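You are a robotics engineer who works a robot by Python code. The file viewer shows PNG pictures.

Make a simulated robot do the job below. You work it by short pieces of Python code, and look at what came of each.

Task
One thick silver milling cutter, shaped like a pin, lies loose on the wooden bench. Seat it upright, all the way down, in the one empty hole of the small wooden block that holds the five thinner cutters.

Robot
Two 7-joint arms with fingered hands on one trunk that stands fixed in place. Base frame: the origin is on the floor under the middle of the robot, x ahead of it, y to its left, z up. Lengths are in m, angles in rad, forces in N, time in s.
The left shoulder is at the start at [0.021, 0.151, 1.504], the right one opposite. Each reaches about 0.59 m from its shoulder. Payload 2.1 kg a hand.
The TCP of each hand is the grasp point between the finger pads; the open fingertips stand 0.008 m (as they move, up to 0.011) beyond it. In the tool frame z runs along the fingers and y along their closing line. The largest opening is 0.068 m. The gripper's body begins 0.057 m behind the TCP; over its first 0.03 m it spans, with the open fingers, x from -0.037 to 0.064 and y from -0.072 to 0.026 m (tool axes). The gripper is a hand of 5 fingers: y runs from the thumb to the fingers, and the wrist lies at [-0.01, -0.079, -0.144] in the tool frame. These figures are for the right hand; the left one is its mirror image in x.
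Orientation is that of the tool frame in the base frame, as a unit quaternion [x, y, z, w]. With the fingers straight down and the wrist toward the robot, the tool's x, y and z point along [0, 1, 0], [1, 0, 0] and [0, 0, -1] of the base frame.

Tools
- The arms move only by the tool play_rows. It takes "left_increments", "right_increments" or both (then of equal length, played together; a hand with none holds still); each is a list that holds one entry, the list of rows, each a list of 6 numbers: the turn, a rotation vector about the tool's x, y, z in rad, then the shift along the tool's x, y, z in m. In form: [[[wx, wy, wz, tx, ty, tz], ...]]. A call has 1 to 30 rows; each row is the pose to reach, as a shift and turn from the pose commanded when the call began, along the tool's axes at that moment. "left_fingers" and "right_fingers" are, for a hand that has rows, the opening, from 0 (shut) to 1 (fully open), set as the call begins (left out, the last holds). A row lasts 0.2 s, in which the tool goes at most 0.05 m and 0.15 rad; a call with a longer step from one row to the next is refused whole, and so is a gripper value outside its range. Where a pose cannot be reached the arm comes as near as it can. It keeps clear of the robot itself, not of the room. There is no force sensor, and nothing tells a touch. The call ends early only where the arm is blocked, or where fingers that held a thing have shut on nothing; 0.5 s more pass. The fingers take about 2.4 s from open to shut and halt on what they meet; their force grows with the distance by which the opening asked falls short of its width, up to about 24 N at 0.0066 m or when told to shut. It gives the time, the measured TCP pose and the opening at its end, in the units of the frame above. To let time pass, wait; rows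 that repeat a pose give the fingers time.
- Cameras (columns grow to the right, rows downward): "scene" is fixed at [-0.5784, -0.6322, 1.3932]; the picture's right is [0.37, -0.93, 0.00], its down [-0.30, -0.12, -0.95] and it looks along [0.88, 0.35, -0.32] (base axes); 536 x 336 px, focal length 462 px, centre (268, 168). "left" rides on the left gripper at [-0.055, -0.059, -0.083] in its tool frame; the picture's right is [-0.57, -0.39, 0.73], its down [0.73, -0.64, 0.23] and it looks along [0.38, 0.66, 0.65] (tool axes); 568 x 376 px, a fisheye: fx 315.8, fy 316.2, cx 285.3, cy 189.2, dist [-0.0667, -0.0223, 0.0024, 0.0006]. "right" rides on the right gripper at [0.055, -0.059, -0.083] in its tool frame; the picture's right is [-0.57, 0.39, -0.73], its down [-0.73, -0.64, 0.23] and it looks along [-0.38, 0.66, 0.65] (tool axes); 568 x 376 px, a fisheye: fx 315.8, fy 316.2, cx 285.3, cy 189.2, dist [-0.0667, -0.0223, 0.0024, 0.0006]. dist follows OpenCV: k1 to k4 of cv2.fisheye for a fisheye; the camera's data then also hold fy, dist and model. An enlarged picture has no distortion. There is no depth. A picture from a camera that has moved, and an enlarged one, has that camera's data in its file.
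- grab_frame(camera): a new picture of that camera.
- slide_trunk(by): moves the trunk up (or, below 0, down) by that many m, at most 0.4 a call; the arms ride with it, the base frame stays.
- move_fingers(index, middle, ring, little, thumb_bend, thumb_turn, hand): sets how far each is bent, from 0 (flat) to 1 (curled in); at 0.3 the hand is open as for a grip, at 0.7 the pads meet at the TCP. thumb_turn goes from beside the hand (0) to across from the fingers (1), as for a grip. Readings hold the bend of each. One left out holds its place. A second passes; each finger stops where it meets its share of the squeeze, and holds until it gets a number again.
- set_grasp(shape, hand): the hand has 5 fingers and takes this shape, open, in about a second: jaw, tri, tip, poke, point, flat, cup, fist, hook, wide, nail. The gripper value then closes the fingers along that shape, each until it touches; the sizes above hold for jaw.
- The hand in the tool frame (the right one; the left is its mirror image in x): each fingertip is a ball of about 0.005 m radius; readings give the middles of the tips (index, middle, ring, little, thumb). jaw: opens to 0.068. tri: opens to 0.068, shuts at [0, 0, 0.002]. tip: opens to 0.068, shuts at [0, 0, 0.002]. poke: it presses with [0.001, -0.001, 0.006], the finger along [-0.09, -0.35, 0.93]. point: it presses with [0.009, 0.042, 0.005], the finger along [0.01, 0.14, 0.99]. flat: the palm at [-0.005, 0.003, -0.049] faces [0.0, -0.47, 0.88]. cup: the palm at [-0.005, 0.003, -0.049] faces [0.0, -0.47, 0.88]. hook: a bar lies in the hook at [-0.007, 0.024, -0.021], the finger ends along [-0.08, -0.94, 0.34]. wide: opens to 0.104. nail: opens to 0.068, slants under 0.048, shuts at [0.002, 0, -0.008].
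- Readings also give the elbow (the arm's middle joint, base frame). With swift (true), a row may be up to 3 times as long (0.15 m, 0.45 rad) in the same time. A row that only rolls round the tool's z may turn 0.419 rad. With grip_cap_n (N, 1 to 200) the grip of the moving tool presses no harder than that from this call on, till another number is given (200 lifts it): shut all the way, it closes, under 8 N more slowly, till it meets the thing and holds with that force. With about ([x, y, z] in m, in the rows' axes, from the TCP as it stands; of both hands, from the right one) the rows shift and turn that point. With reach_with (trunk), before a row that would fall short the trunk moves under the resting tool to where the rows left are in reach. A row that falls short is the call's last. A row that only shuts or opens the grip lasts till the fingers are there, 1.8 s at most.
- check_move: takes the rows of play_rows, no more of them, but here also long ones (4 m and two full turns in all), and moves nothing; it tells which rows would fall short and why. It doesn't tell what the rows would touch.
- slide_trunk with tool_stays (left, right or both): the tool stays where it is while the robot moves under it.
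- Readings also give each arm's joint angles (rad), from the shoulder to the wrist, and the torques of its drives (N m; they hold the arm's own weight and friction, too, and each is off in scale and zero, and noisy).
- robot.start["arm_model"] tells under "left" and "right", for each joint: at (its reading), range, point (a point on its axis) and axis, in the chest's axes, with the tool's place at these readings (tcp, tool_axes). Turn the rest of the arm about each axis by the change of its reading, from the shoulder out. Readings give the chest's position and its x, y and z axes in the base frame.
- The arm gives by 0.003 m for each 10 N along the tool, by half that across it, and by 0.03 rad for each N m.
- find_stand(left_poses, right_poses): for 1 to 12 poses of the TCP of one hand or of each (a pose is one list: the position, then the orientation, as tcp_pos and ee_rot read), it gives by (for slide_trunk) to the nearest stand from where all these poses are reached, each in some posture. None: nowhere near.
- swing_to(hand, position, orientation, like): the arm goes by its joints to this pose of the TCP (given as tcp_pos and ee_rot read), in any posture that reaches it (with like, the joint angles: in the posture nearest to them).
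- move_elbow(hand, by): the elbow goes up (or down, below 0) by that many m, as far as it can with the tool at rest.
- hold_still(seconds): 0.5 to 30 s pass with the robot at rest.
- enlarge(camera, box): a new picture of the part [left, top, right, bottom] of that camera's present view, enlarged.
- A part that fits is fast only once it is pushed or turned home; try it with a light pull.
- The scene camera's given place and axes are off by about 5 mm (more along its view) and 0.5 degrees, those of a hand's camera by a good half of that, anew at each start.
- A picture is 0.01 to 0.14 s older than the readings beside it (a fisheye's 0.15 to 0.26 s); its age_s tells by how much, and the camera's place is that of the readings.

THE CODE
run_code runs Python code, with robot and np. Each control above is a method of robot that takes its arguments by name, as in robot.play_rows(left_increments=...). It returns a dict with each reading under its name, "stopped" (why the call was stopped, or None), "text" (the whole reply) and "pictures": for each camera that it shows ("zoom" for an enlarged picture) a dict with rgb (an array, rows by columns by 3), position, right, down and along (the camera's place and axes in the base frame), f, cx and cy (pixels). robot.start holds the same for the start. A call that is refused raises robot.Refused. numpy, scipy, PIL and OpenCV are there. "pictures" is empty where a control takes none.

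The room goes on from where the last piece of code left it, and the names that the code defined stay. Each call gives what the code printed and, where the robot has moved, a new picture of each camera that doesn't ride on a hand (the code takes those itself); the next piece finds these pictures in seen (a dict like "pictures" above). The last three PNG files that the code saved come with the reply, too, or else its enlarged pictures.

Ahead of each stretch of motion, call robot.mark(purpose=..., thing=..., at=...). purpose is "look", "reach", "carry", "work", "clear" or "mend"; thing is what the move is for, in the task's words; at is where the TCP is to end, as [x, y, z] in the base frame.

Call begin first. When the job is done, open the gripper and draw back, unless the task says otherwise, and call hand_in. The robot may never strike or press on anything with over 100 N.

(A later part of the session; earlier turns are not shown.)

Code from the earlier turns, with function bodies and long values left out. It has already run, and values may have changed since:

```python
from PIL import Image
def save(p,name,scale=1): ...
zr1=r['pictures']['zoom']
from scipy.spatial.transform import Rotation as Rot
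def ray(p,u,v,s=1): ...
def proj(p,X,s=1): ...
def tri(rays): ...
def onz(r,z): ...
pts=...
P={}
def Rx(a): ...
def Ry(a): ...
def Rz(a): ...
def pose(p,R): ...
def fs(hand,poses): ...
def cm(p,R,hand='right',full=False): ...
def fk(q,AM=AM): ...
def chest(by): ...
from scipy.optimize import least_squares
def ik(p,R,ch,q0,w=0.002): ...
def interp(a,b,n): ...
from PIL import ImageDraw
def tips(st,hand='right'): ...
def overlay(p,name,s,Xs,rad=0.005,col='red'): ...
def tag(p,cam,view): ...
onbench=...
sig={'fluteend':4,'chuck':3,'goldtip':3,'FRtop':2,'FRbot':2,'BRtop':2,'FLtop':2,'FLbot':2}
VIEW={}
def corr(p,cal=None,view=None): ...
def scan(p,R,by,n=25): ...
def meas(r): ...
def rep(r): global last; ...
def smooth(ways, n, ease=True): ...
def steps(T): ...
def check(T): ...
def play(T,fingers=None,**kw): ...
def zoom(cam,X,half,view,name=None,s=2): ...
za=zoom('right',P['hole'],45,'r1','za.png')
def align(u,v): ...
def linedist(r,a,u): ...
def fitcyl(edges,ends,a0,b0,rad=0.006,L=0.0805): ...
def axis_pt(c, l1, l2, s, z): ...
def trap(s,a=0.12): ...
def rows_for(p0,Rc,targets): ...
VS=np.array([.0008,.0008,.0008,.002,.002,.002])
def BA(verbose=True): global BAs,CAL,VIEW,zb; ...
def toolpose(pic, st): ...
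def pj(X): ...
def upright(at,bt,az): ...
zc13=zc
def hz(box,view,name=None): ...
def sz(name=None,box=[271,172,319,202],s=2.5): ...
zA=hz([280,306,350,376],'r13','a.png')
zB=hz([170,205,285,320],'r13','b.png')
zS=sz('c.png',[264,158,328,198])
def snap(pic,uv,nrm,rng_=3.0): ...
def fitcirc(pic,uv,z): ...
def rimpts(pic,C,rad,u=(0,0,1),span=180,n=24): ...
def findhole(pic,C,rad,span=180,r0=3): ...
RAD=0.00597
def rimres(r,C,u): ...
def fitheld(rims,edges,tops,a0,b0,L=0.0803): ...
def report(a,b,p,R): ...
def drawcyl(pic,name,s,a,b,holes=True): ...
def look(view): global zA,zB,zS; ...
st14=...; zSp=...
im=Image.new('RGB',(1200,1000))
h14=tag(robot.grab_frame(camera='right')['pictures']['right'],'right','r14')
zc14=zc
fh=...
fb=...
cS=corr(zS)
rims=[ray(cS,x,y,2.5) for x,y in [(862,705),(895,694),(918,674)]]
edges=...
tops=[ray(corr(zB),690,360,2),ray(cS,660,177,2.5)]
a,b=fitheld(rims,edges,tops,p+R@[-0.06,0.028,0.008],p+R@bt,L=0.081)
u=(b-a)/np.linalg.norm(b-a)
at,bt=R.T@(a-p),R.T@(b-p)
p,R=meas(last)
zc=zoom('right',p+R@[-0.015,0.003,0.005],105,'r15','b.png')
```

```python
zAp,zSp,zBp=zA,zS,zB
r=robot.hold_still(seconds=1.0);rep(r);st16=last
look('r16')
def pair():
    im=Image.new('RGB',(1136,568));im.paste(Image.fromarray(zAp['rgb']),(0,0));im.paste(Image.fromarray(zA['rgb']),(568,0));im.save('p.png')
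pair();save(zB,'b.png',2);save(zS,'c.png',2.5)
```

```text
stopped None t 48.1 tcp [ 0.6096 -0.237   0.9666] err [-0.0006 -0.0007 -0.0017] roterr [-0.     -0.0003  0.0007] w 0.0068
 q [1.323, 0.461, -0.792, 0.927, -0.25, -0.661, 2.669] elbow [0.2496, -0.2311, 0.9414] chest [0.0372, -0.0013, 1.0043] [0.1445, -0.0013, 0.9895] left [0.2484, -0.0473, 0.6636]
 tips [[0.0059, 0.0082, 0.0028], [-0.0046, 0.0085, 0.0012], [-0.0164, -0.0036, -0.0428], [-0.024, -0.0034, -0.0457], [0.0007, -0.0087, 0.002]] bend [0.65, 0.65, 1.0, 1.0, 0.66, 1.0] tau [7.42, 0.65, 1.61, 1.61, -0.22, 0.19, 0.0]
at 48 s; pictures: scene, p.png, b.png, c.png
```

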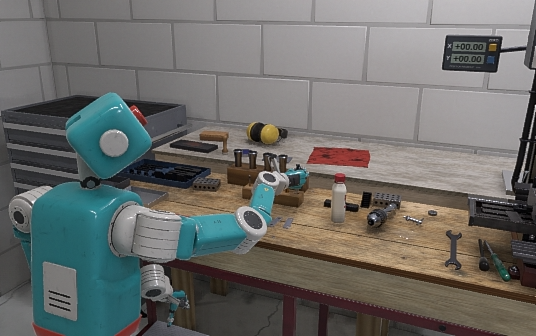

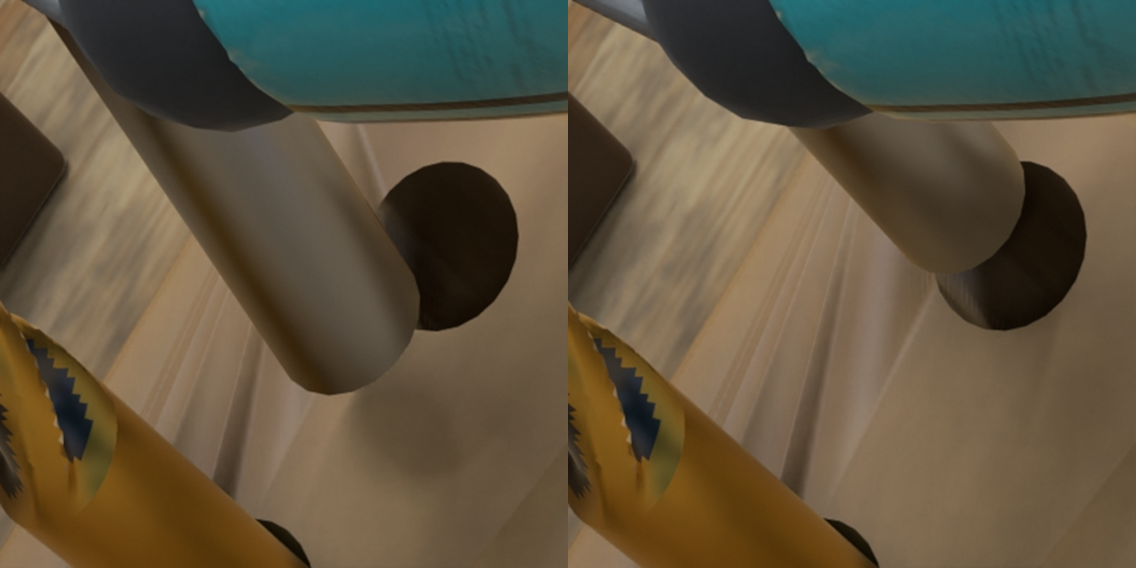

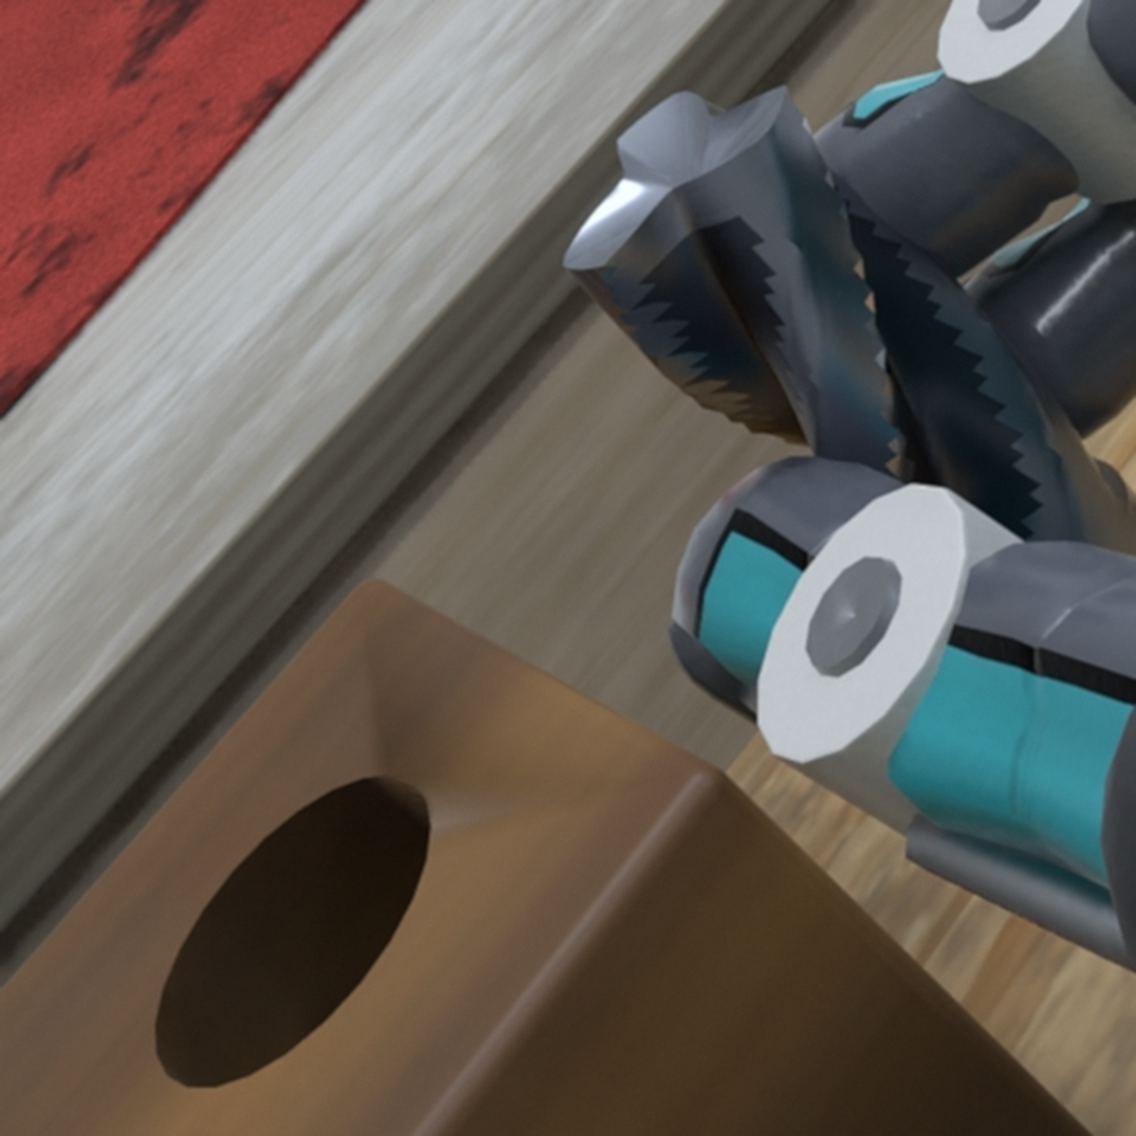

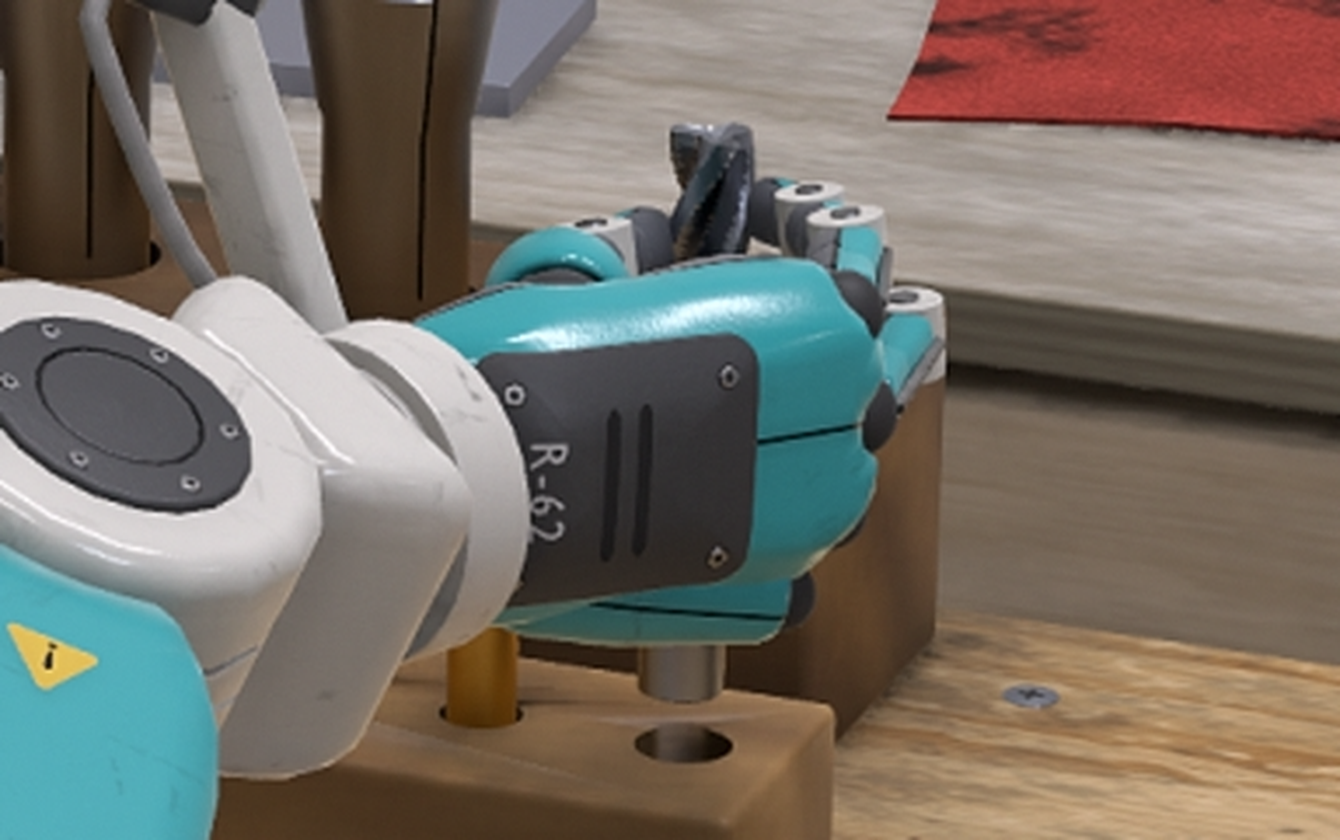

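```python
def localize(view,zA,zB,holespan=(-70,70)):
    # fit this view's small pose correction to the rims of the empty hole and the big hole
    VIEW[view]=np.zeros(6)
    for r_ in (14,6,2.5):
        uv,n=rimpts(zA,P['hole'],0.00697,span=180,n=73);ang=np.linspace(-180,180,73);m=(ang>=holespan[0])&(ang<=holespan[1])
        q1=snap(zA,uv[m],n[m],r_);q2=snap(zB,*rimpts(zB,P['bighole'],0.01313,n=30),r_*0.6)
        def f(x):
            cA=corr(zA,view={view:x});cB=corr(zB,view={view:x})
            r1=[np.linalg.norm(onz(ray(cA,*q),P['hole'][2])-P['hole'])-0.00697 for q in q1]
            r2=[np.linalg.norm(onz(ray(cB,*q),P['bighole'][2])-P['bighole'])-0.01313 for q in q2]
            return np.r_[np.array(r1)/0.0001,np.array(r2)/0.0005,x/VS]
        s=least_squares(f,VIEW[view],x_scale=0.001,loss='soft_l1');VIEW[view]=s.x
    print('view',view,s.x,'cost',round(s.cost,1))
def sidepts(pic,a,b,ss,side):
    c=corr(pic);u=(b-a)/np.linalg.norm(b-a);out=[];nn=[]
    for s in ss:
        C=a+s*u;e=np.cross(u,c['position']-C);e/=np.linalg.norm(e);q=proj(c,C+side*RAD*e);t=proj(c,C+side*RAD*e+0.001*u)-q
        out.append(q);nn.append([-t[1],t[0]])
    return np.array(out),np.array(nn)
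def autofit(a,b,tops,rs=(3,2)):
    cA,cS=corr(zA),corr(zS)
    for r_ in rs:
        u=(b-a)/np.linalg.norm(b-a)
        rims=[ray(cA,*q) for q in snap(zA,*rimpts(zA,a,RAD,u,span=80,n=10),r_*2.5)]+[ray(cS,*q) for q in snap(zS,*rimpts(zS,a,RAD,u,span=50,n=6),r_)]
        edges=[ray(cA,*q) for q in snap(zA,*sidepts(zA,a,b,[0.002,0.006,0.010],-1),r_*2.5)]
        for sd in (-1,1): edges+=[ray(cS,*q) for q in snap(zS,*sidepts(zS,a,b,[0.0015,0.003,0.004],sd),r_)]
        a,b=fitheld(rims,edges,tops,a,b,L=0.0808)
    return a,b
localize('r16',zA,zB)
p,R=toolpose(zA,st16);cA,cS=corr(zA),corr(zS)
tops=[ray(corr(zB),678,167,2),ray(cS,712,132,2.5)]
rims=[ray(cA,x-568,y,1) for x,y in [(915,266),(945,275),(985,260),(1015,228),(1025,190),(1019,160)]]+[ray(cS,x,y,2.5) for x,y in [(652,698),(680,703),(710,699)]]
edges=[ray(cA,x-568,y,1) for x,y in [(790,129),(905,256),(992,123)]]+[ray(cS,x,y,2.5) for x,y in [(640,650),(638,685),(726,650),(724,685)]]
a,b=fitheld(rims,edges,tops,P['hole']+[0,0,0.008],P['hole']+[0,0,0.089],L=0.0808);report(a,b,p,R)
a,b=autofit(a,b,tops);report(a,b,p,R)
drawcyl(zA,'a.png',2,a,b);drawcyl(zS,'c.png',2.5,a,b);print(zA['age_s'],zS['age_s'])
```

```text
view r16 [ 0.      0.0007 -0.0007 -0.0011 -0.0001 -0.0002] cost 1.4
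res [ 0.15  0.13  0.    0.09  0.05 -0.    0.01  0.01 -0.2   0.01  0.09  0.06 -0.1  -0.09  0.09  0.1   0.04  0.11  0.    0.02 -0.11 -0.04 -0.01]
bottom-hole mm [0.1615 0.7105 8.2166] tilt deg [ 2.3491 -0.8142] L 0.08076312559735221 axis at block top mm [-0.1757  0.8274  0.    ]
in hand [-0.0641  0.0007  0.0076] [0.0166 0.001  0.0051] tcp [ 0.609  -0.2361  0.9664]
res [ 0.05  0.03 -0.01  0.01  0.    0.    0.01  0.02  0.06  0.04 -0.12 -0.04  0.11  0.16  0.   -0.18  0.04  0.04  0.04 -0.05  0.13  0.2   0.04  0.18  0.18  0.04
  0.11  0.01  0.02 -0.11 -0.04  0.01]
res [ 0.03  0.02 -0.01  0.   -0.   -0.    0.    0.03  0.04  0.03 -0.1  -0.02  0.09  0.17  0.01 -0.19  0.04  0.03  0.04 -0.04  0.13  0.2   0.04  0.18  0.18  0.04
  0.11  0.01  0.02 -0.11 -0.05  0.01]
bottom-hole mm [0.1121 0.755  8.1503] tilt deg [ 2.3513 -0.8441] L 0.08083865078000387 axis at block top mm [-0.2227  0.8752  0.    ]
in hand [-0.0642  0.0006  0.0075] [0.0166 0.0009 0.005 ] tcp [ 0.609  -0.2361  0.9664]
0.24 0.105
at 48 s; pictures: a.png, c.png
```

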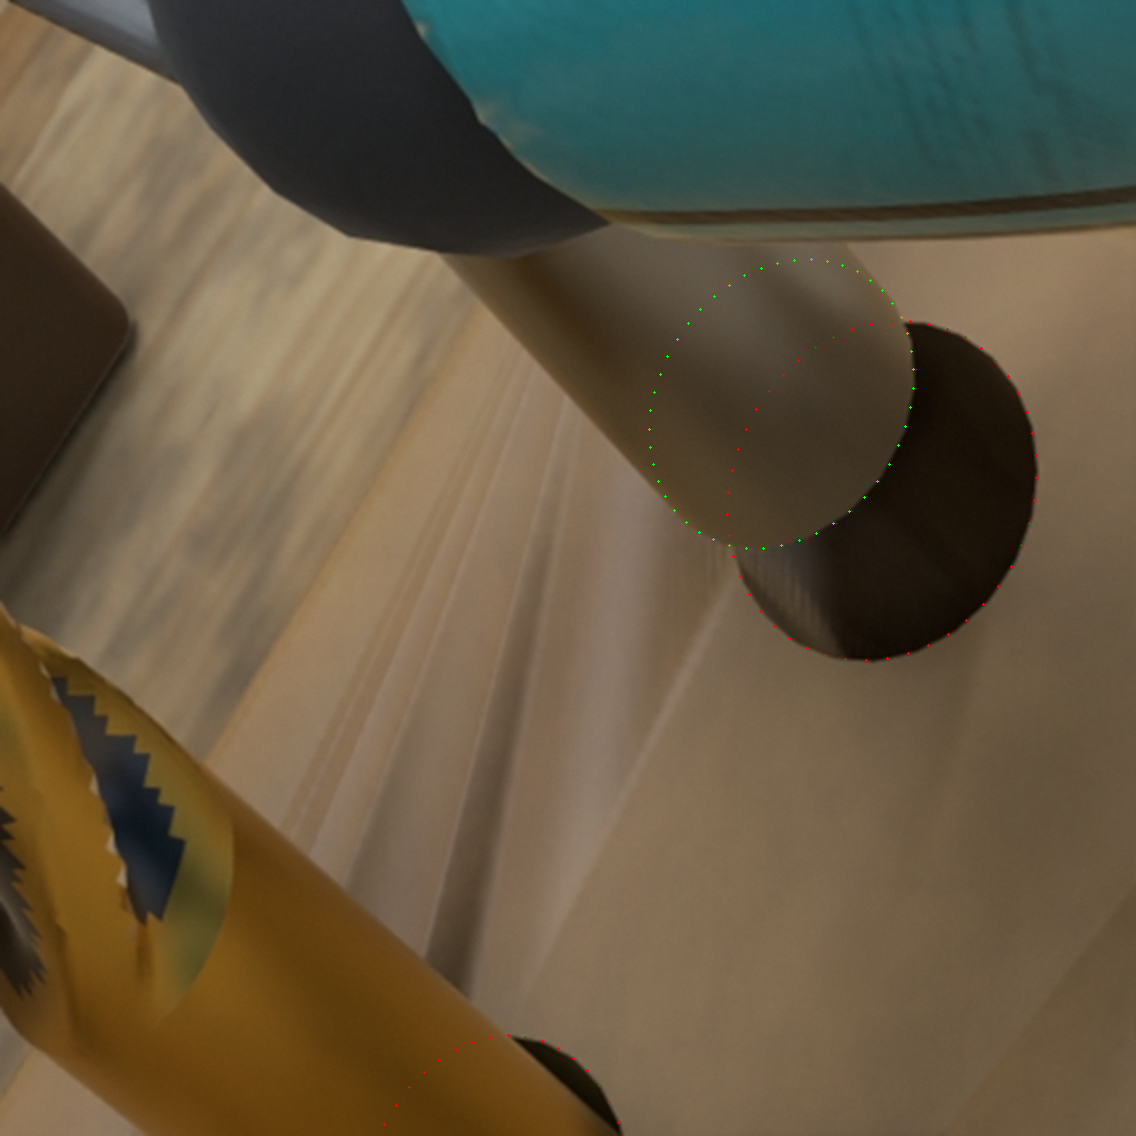

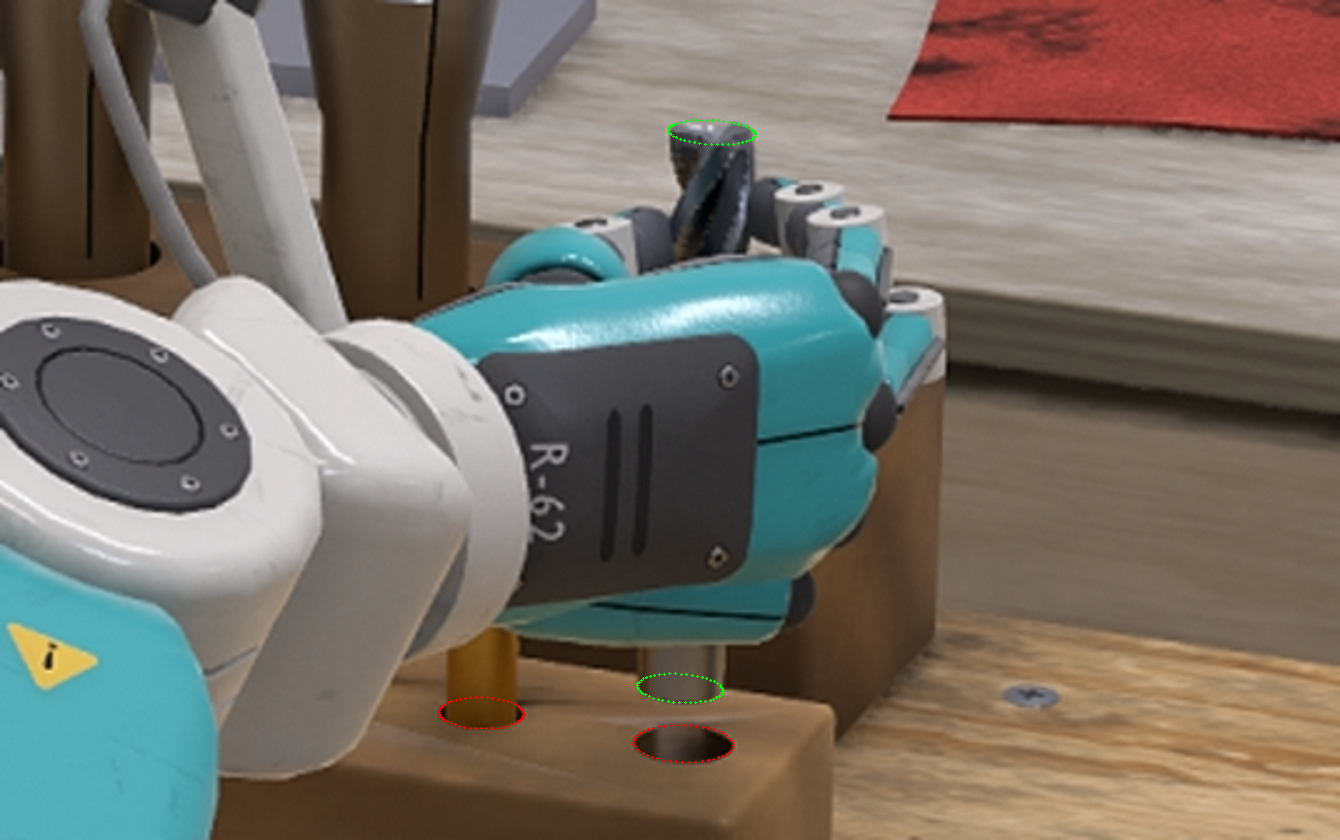

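```python
at,bt=R.T@(a-p),R.T@(b-p)
cmd=[p.copy(),R.copy()]
RI=Rot.from_rotvec(0.55*Rot.from_matrix(align(b-a,[0,0,1])).as_rotvec()).as_matrix()@R
pe=P['hole']+[0,0,0.002]-RI@at
robot.mark(purpose='carry',thing='thick silver milling cutter',at=[float(x) for x in pe-[0,0,0.028]])
r=play(smooth([(pe,RI)],5));st17=last
look('r17');localize('r17',zA,zB,(-50,50));p,R=toolpose(zA,st17);a,b=p+R@at,p+R@bt
drawcyl(zA,'a.png',2,a,b);drawcyl(zB,'b.png',2,a,b);drawcyl(zS,'c.png',2.5,a,b)
```

```text
stopped None t 49.5 tcp [ 0.6103 -0.2375  0.9605] err [ 0.0029 -0.0011  0.0004] roterr [-0.0046 -0.0014  0.0008] w 0.0054
 q [1.264, 0.421, -0.661, 0.92, -0.353, -0.614, 2.632] elbow [0.2461, -0.2256, 0.9305] chest [0.0371, -0.0012, 1.0043] [0.1445, -0.0013, 0.9895] left [0.2484, -0.0473, 0.6636]
 tips [[0.0053, 0.0089, 0.003], [-0.0046, 0.0085, 0.0012], [-0.0164, -0.0036, -0.0428], [-0.024, -0.0034, -0.0457], [-0.001, -0.0087, 0.0016]] bend [0.65, 0.65, 1.0, 1.0, 0.68, 1.0] tau [6.9, 1.03, 1.3, 2.07, -0.29, 0.12, 0.04]
view r17 [ 0.0011 -0.001   0.0008  0.0003  0.0002 -0.0015] cost 2.6
at 49 s; pictures: scene, a.png, b.png, c.png
```

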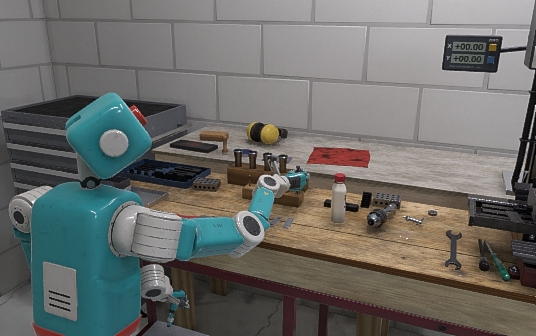

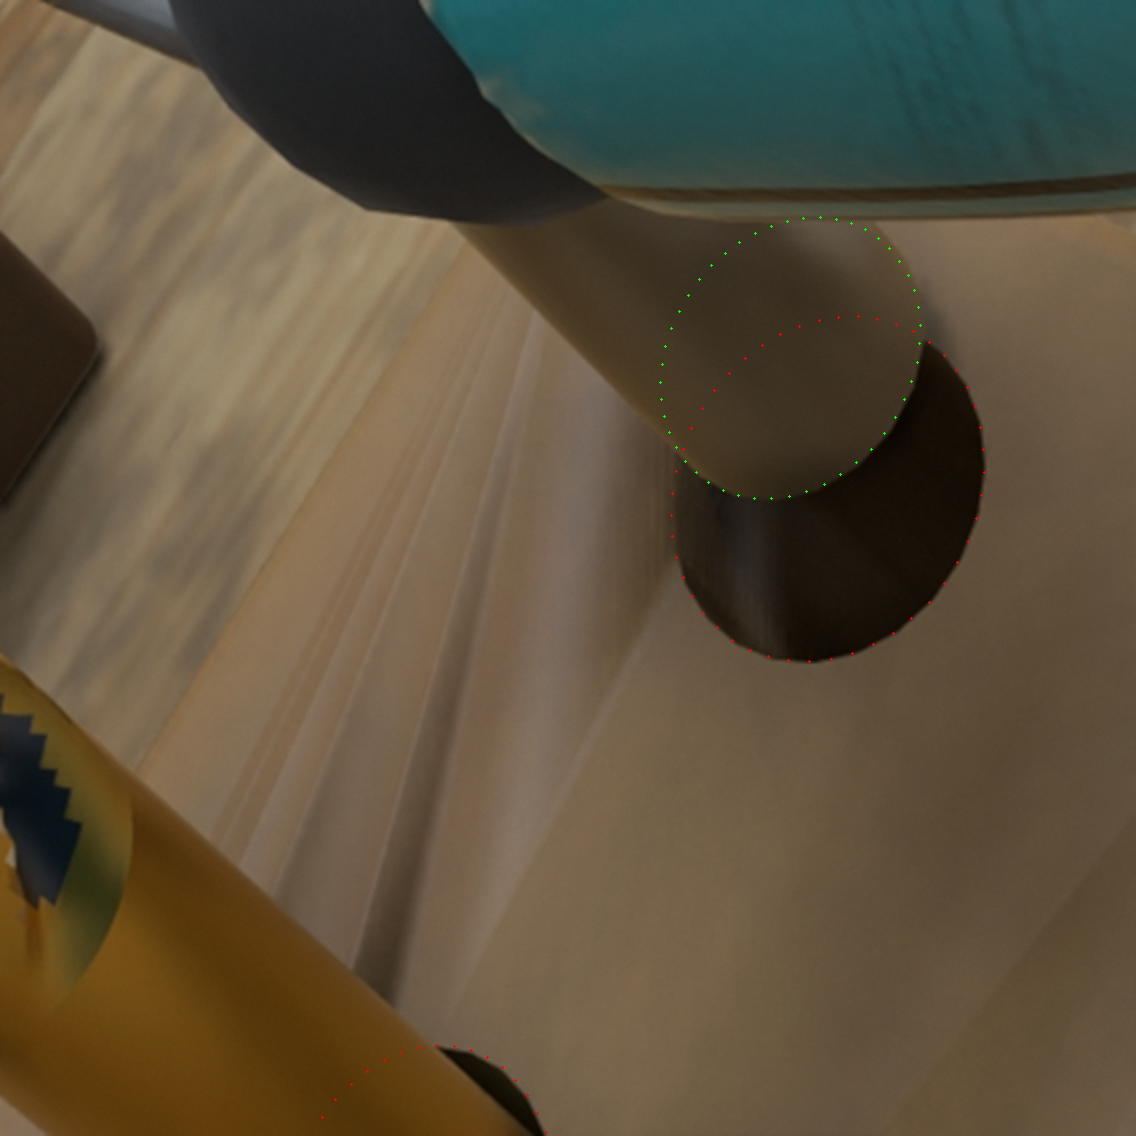

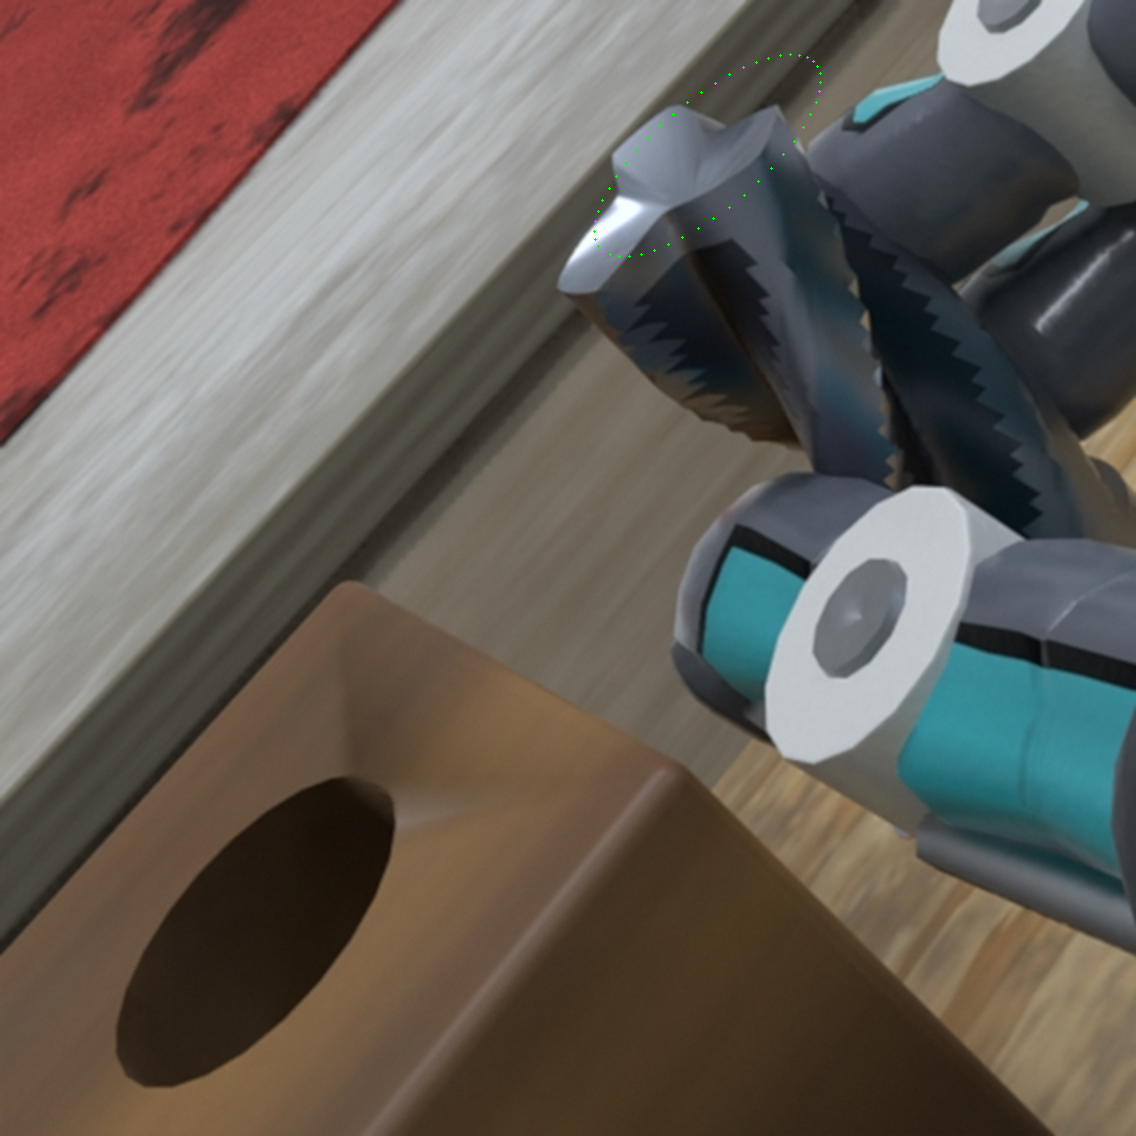

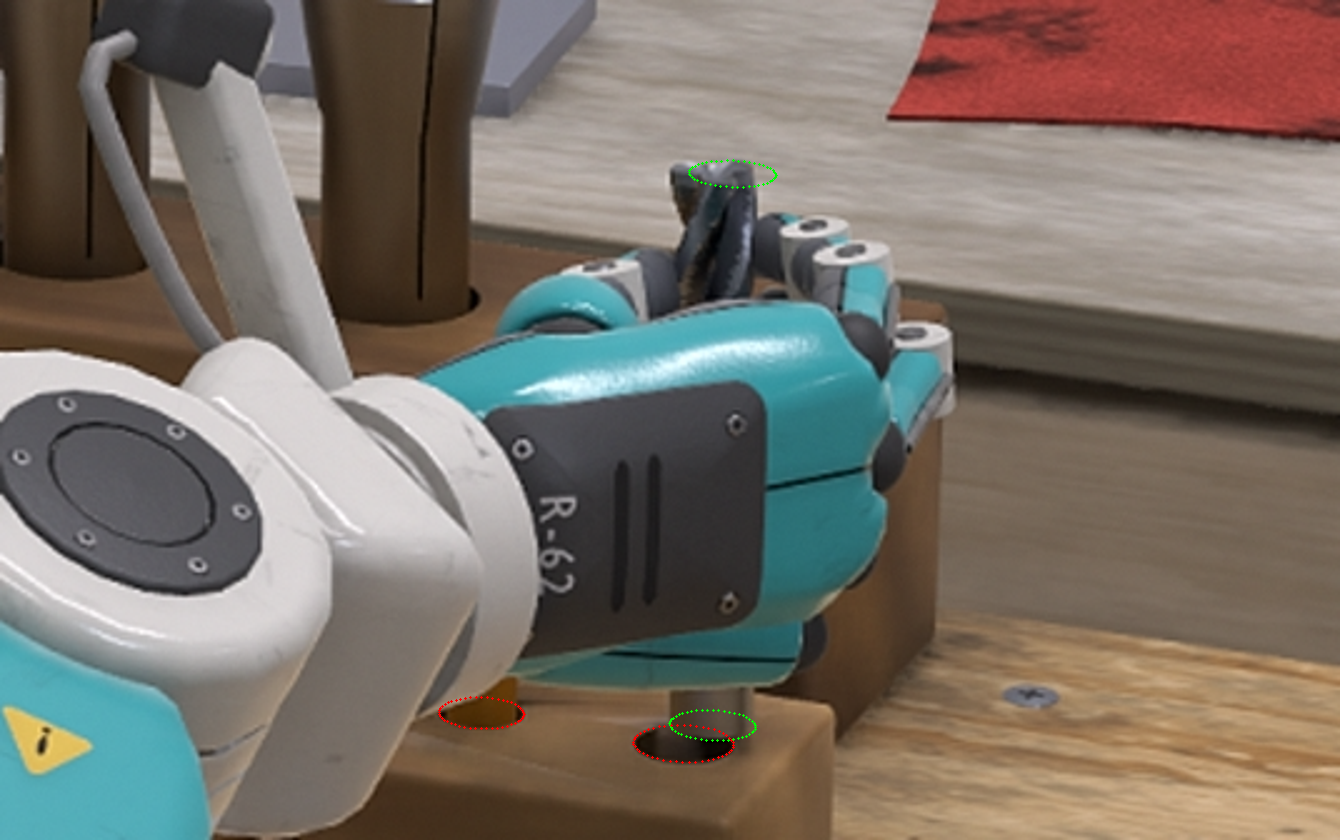

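```python
tops=[ray(corr(zB),673,188,2),ray(corr(zS),713,172,2.5)]
a,b=autofit(a,b,tops,rs=(3,2));report(a,b,p,R)
def crop(name='c.png'):
    c=corr(zS);box=(235,255,335,325);im=Image.fromarray(zS['rgb']).crop(box).resize((1200,840),Image.BICUBIC)
    from PIL import ImageEnhance
    im=ImageEnhance.Brightness(im).enhance(1.5);dr=ImageDraw.Draw(im);u=(b-a)/np.linalg.norm(b-a)
    for C,rad,ax,col in [(a,RAD,u,'lime'),(P['hole'],0.00697,(0,0,1),'red')]:
        for q in (rimpts(zS,C,rad,ax,n=49)[0]-box[:2])*12: dr.ellipse([q[0]-1.5,q[1]-1.5,q[0]+1.5,q[1]+1.5],fill=col)
    im.save(name)
crop()
print(corr(zA)['position'])
```

```text
res [ 0.08  0.02 -0.04 -0.06 -0.08 -0.07 -0.06 -0.06  0.26  0.02  0.17 -0.11  0.07  0.13  0.05 -0.19 -0.13  0.07  0.07 -0.39 -0.36 -0.36 -0.63 -0.59  0.03 -0.01
 -0.04  0.01 -0.02  0.06  0.01 -0.06]
res [-0.04 -0.1  -0.11 -0.11 -0.1  -0.07 -0.04 -0.03  0.12  0.09  0.18 -0.05  0.07  0.12  0.08 -0.14  0.03  0.01  0.01 -0.45 -0.41 -0.45 -0.56 -0.56 -0.56 -0.
 -0.04  0.02 -0.03  0.06 -0.02 -0.06]
bottom-hole mm [ 2.0645 -3.1307  2.9732] tilt deg [0.7699 1.603 ] L 0.08061395655491338 axis at block top mm [ 2.0245 -3.2139  0.    ]
in hand [-0.0634  0.0002  0.0068] [ 0.0171 -0.0017  0.0047] tcp [ 0.6102 -0.2392  0.9603]
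[ 0.5143 -0.2056  1.0234]
at 49 s; pictures: c.png
```

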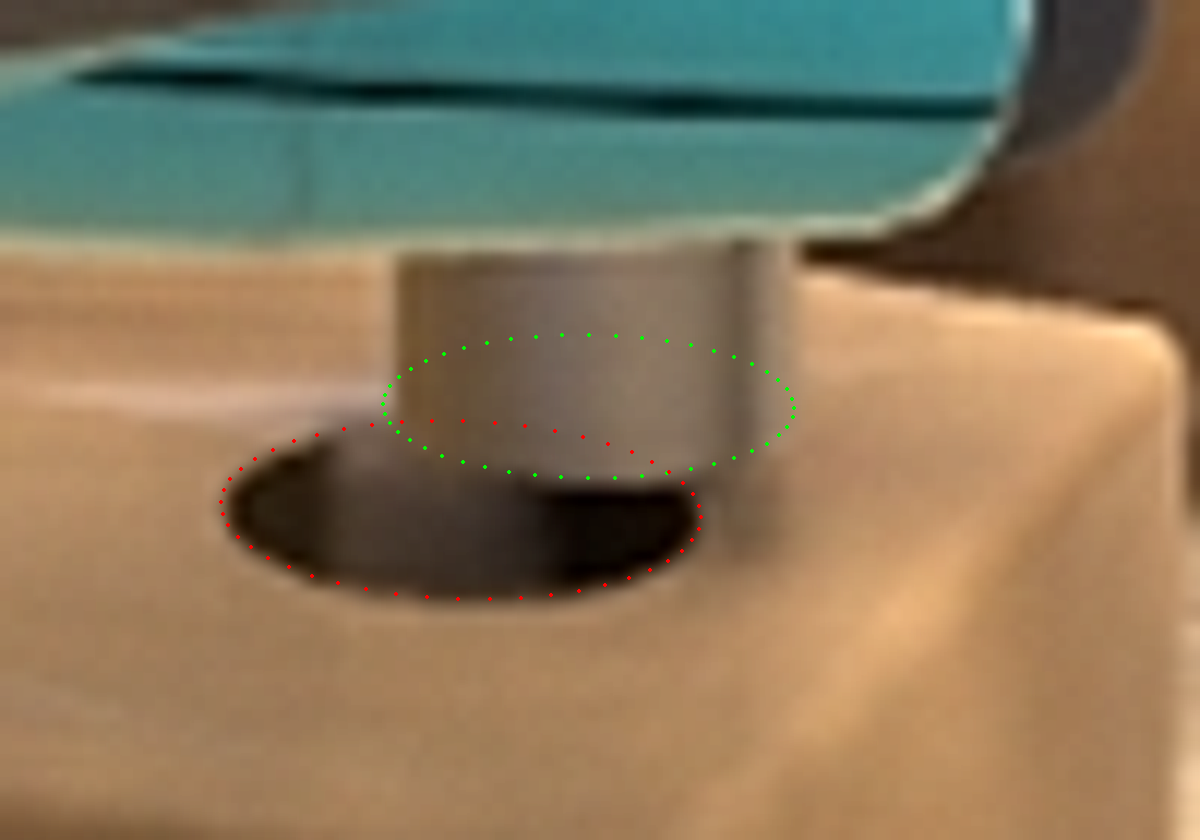

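```python
def camframe(pic):
    c=corr(pic);return c['position'],np.array([c['right'],c['down'],c['along']]).T
def nudge(dv,view,n=3,Rn=None,span=(-50,50)):
    global cmd,a,b,p,R
    o,A=camframe(zA);ac,bc=A.T@(a-o),A.T@(b-o);a0=a.copy()
    cmd=[p.copy(),R.copy()]
    play(smooth([(p+np.array(dv)*1e-3,R if Rn is None else Rn)],n))
    look(view);localize(view,zA,zB,span);p,R=toolpose(zA,last)
    o,A=camframe(zA);a,b=o+A@ac,o+A@bc
    print('rigid move of the shank end mm',(a-a0)*1e3)
    drawcyl(zA,'a.png',2,a,b);drawcyl(zB,'b.png',2,a,b);drawcyl(zS,'c.png',2.5,a,b)
nudge([-2.0,3.1,-1.3],'r18');report(a,b,p,R)
```

```text
stopped None t 51.2 tcp [ 0.6075 -0.2339  0.9602] err [-0.0007  0.0022  0.0012] roterr [ 0.0014 -0.0006 -0.0003] w 0.0054
 q [1.244, 0.426, -0.658, 0.96, -0.354, -0.639, 2.632] elbow [0.2426, -0.2291, 0.9274] chest [0.0371, -0.0012, 1.0043] [0.1445, -0.0013, 0.9895] left [0.2484, -0.0472, 0.6636]
 tips [[0.0053, 0.0089, 0.003], [-0.0046, 0.0085, 0.0012], [-0.0164, -0.0036, -0.0428], [-0.024, -0.0034, -0.0457], [-0.001, -0.0087, 0.0016]] bend [0.65, 0.65, 1.0, 1.0, 0.68, 1.0] tau [7.2, 1.26, 1.64, 1.62, -0.22, 0.26, 0.05]
view r18 [-0.0001 -0.0002  0.0001  0.0002 -0.0004 -0.0003] cost 0.7
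rigid move of the shank end mm [-2.5464  3.5097 -1.5263]
bottom-hole mm [-0.4819  0.3791  1.4469] tilt deg [0.7306 1.5821] L 0.08061488834049266 axis at block top mm [-0.5004  0.3391  0.    ]
in hand [-0.0651  0.0019  0.0064] [ 0.0155 -0.0001  0.0043] tcp [ 0.6076 -0.234   0.9604]
at 51 s; pictures: scene, a.png, b.png, c.png
```

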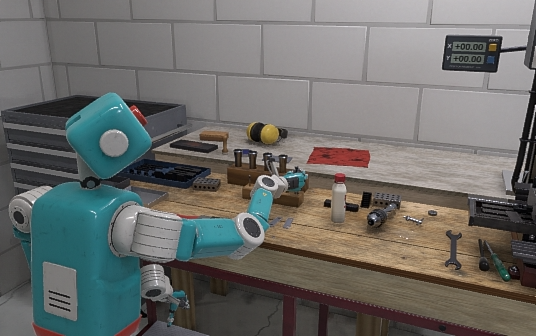

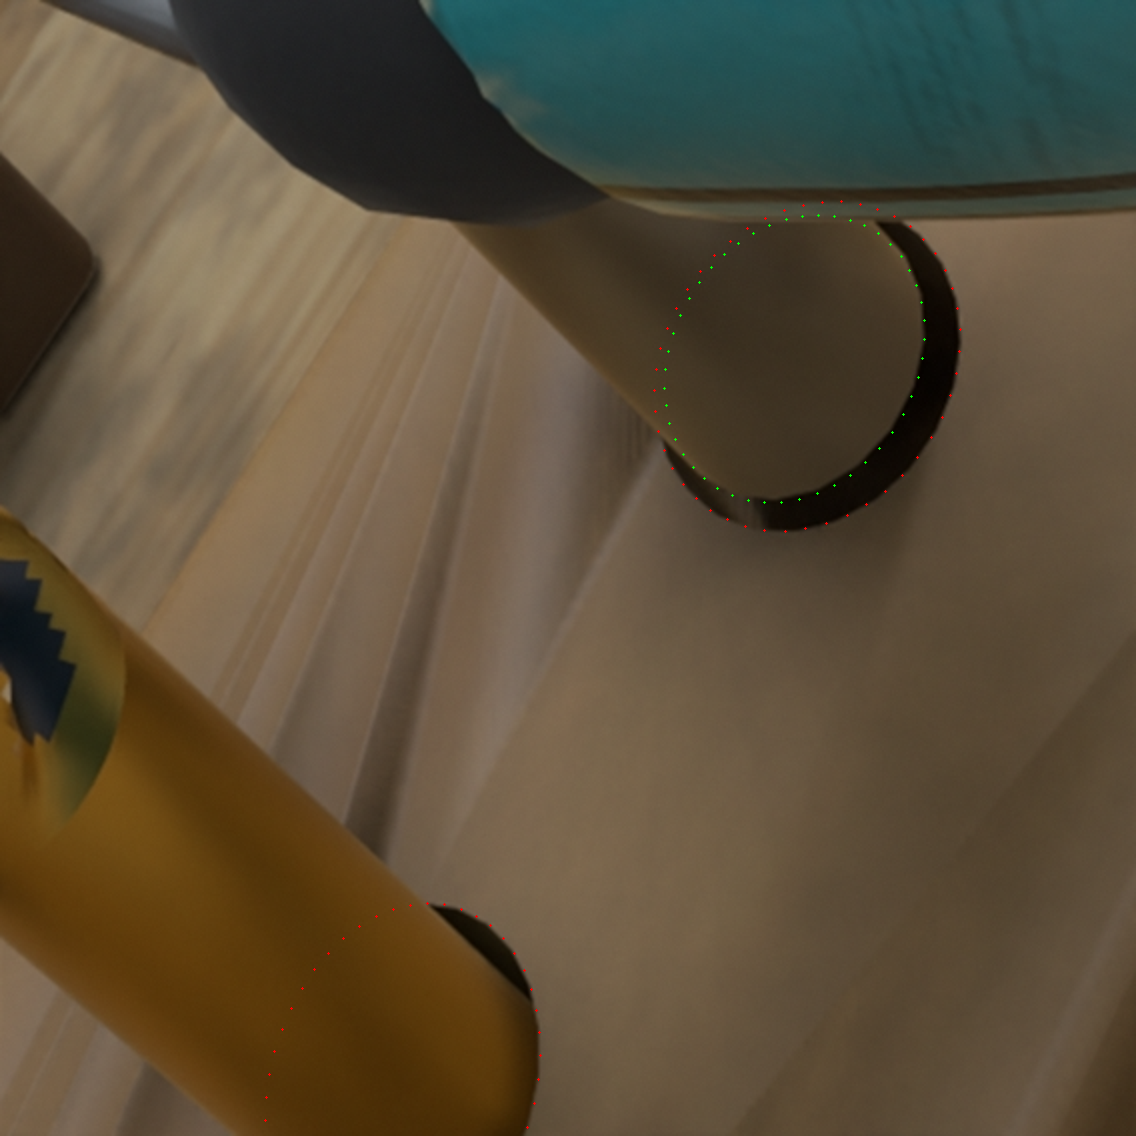

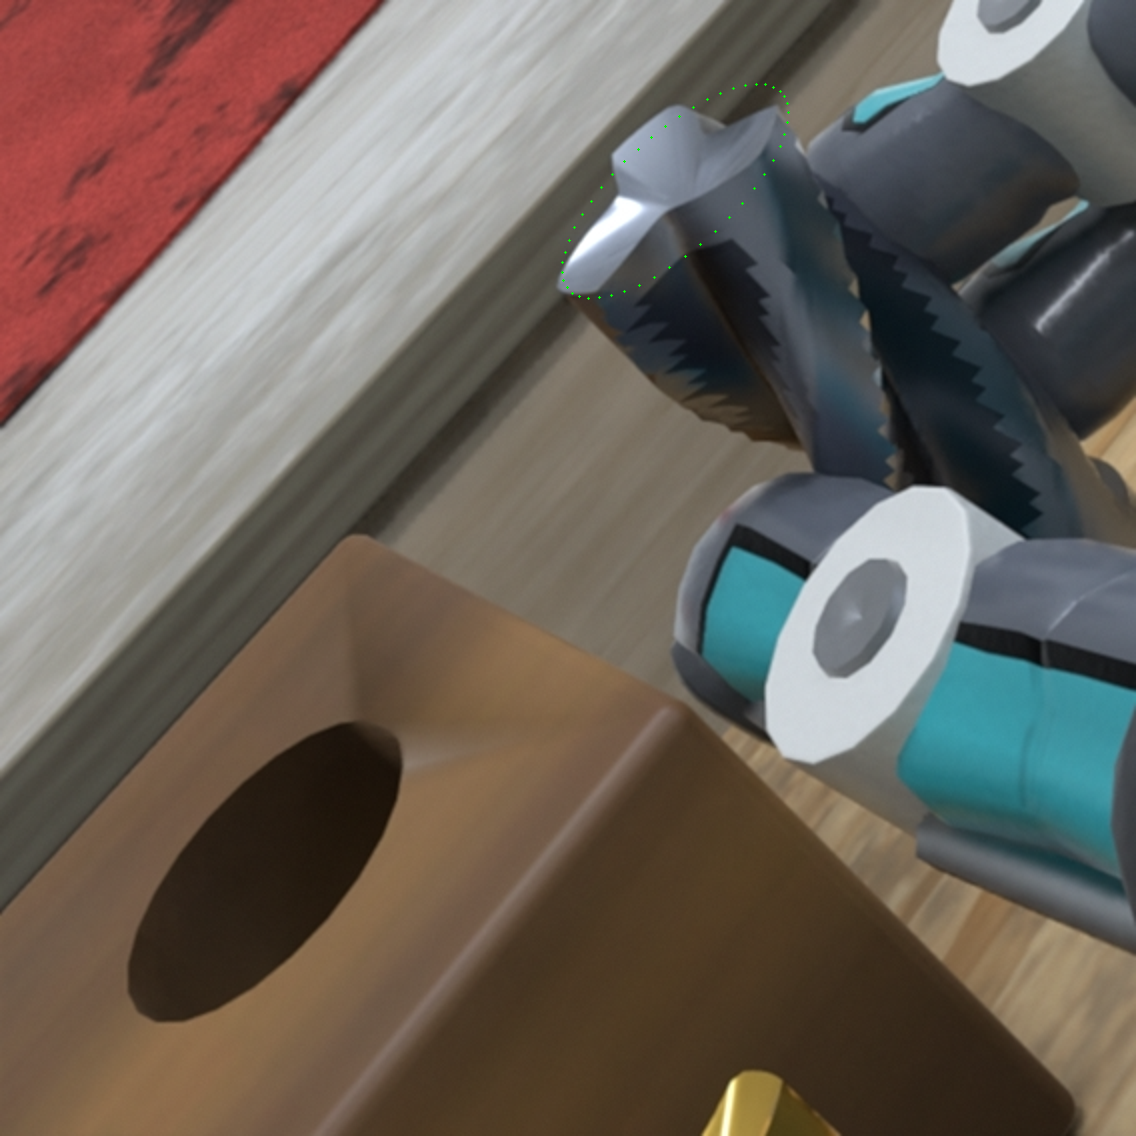

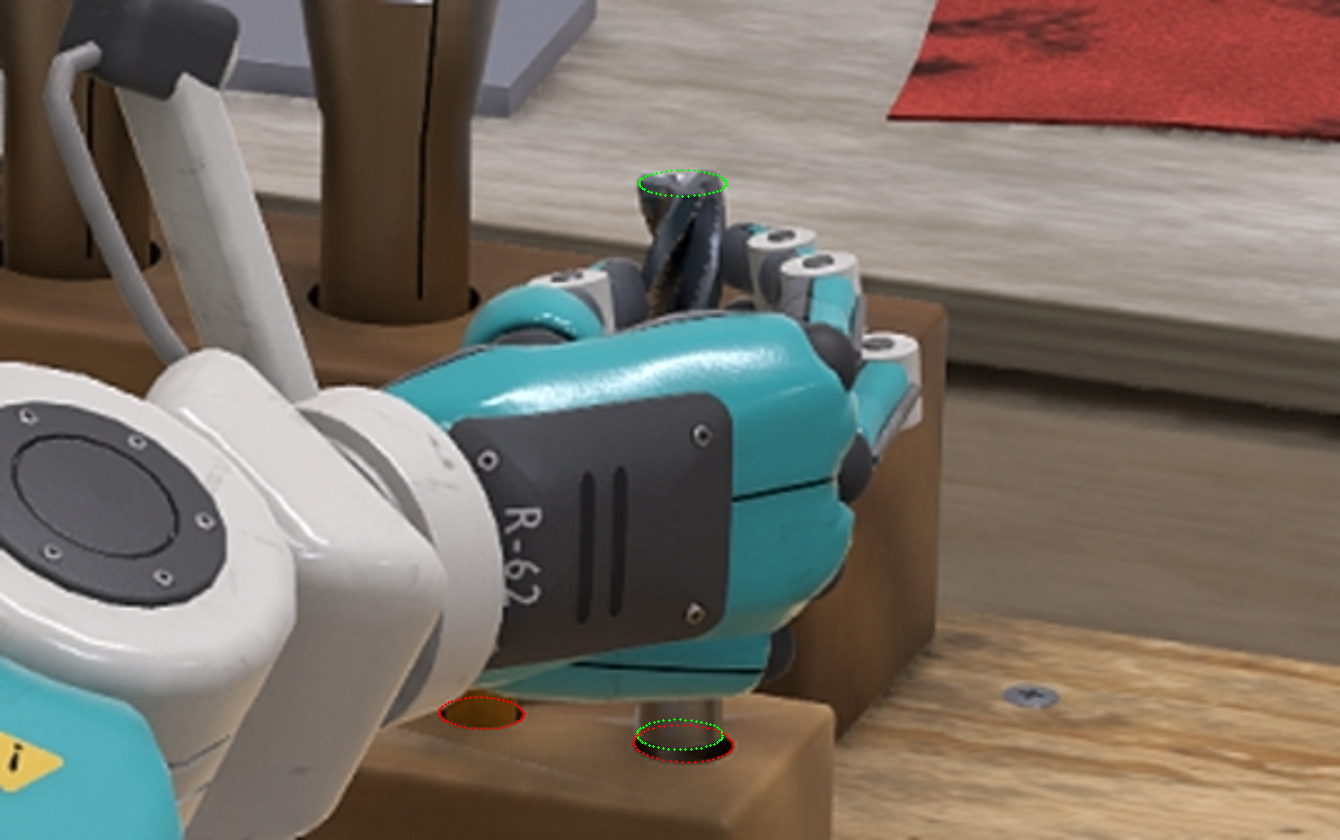

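```python
nudge([0.0,-0.3,-7.0],'r19',n=5);report(a,b,p,R)
```

```text
stopped None t 52.6 tcp [ 0.6067 -0.2343  0.9552] err [-0.0009  0.      0.0018] roterr [-0.001  -0.0013 -0.0042] w 0.0075
 q [1.232, 0.417, -0.653, 0.944, -0.387, -0.625, 2.656] elbow [0.2423, -0.2255, 0.9239] chest [0.0346, -0.0023, 1.0035] [0.1433, -0.0011, 0.9897] left [0.2483, -0.0472, 0.6636]
 tips [[0.0052, 0.0088, 0.003], [-0.0051, 0.0088, 0.0023], [-0.0164, -0.0036, -0.0428], [-0.024, -0.0034, -0.0457], [0.0025, -0.0086, 0.0025]] bend [0.64, 0.65, 1.0, 1.0, 0.66, 1.0] tau [4.77, -0.23, 0.43, 0.27, 0.17, -0.07, -0.13]
view r19 [ 0.0001 -0.0013  0.     -0.0012 -0.0037 -0.0099] cost 19.3
rigid move of the shank end mm [-0.6552 -0.5818 -4.5471]
bottom-hole mm [-1.1371 -0.2028 -3.1003] tilt deg [0.681  2.0359] L 0.08061916578594779 axis at block top mm [-1.1003 -0.0926  0.    ]
in hand [-0.0653  0.0011  0.0069] [ 0.0153 -0.0009  0.0047] tcp [ 0.6067 -0.235   0.9561]
at 53 s; pictures: scene, a.png, b.png, c.png
```

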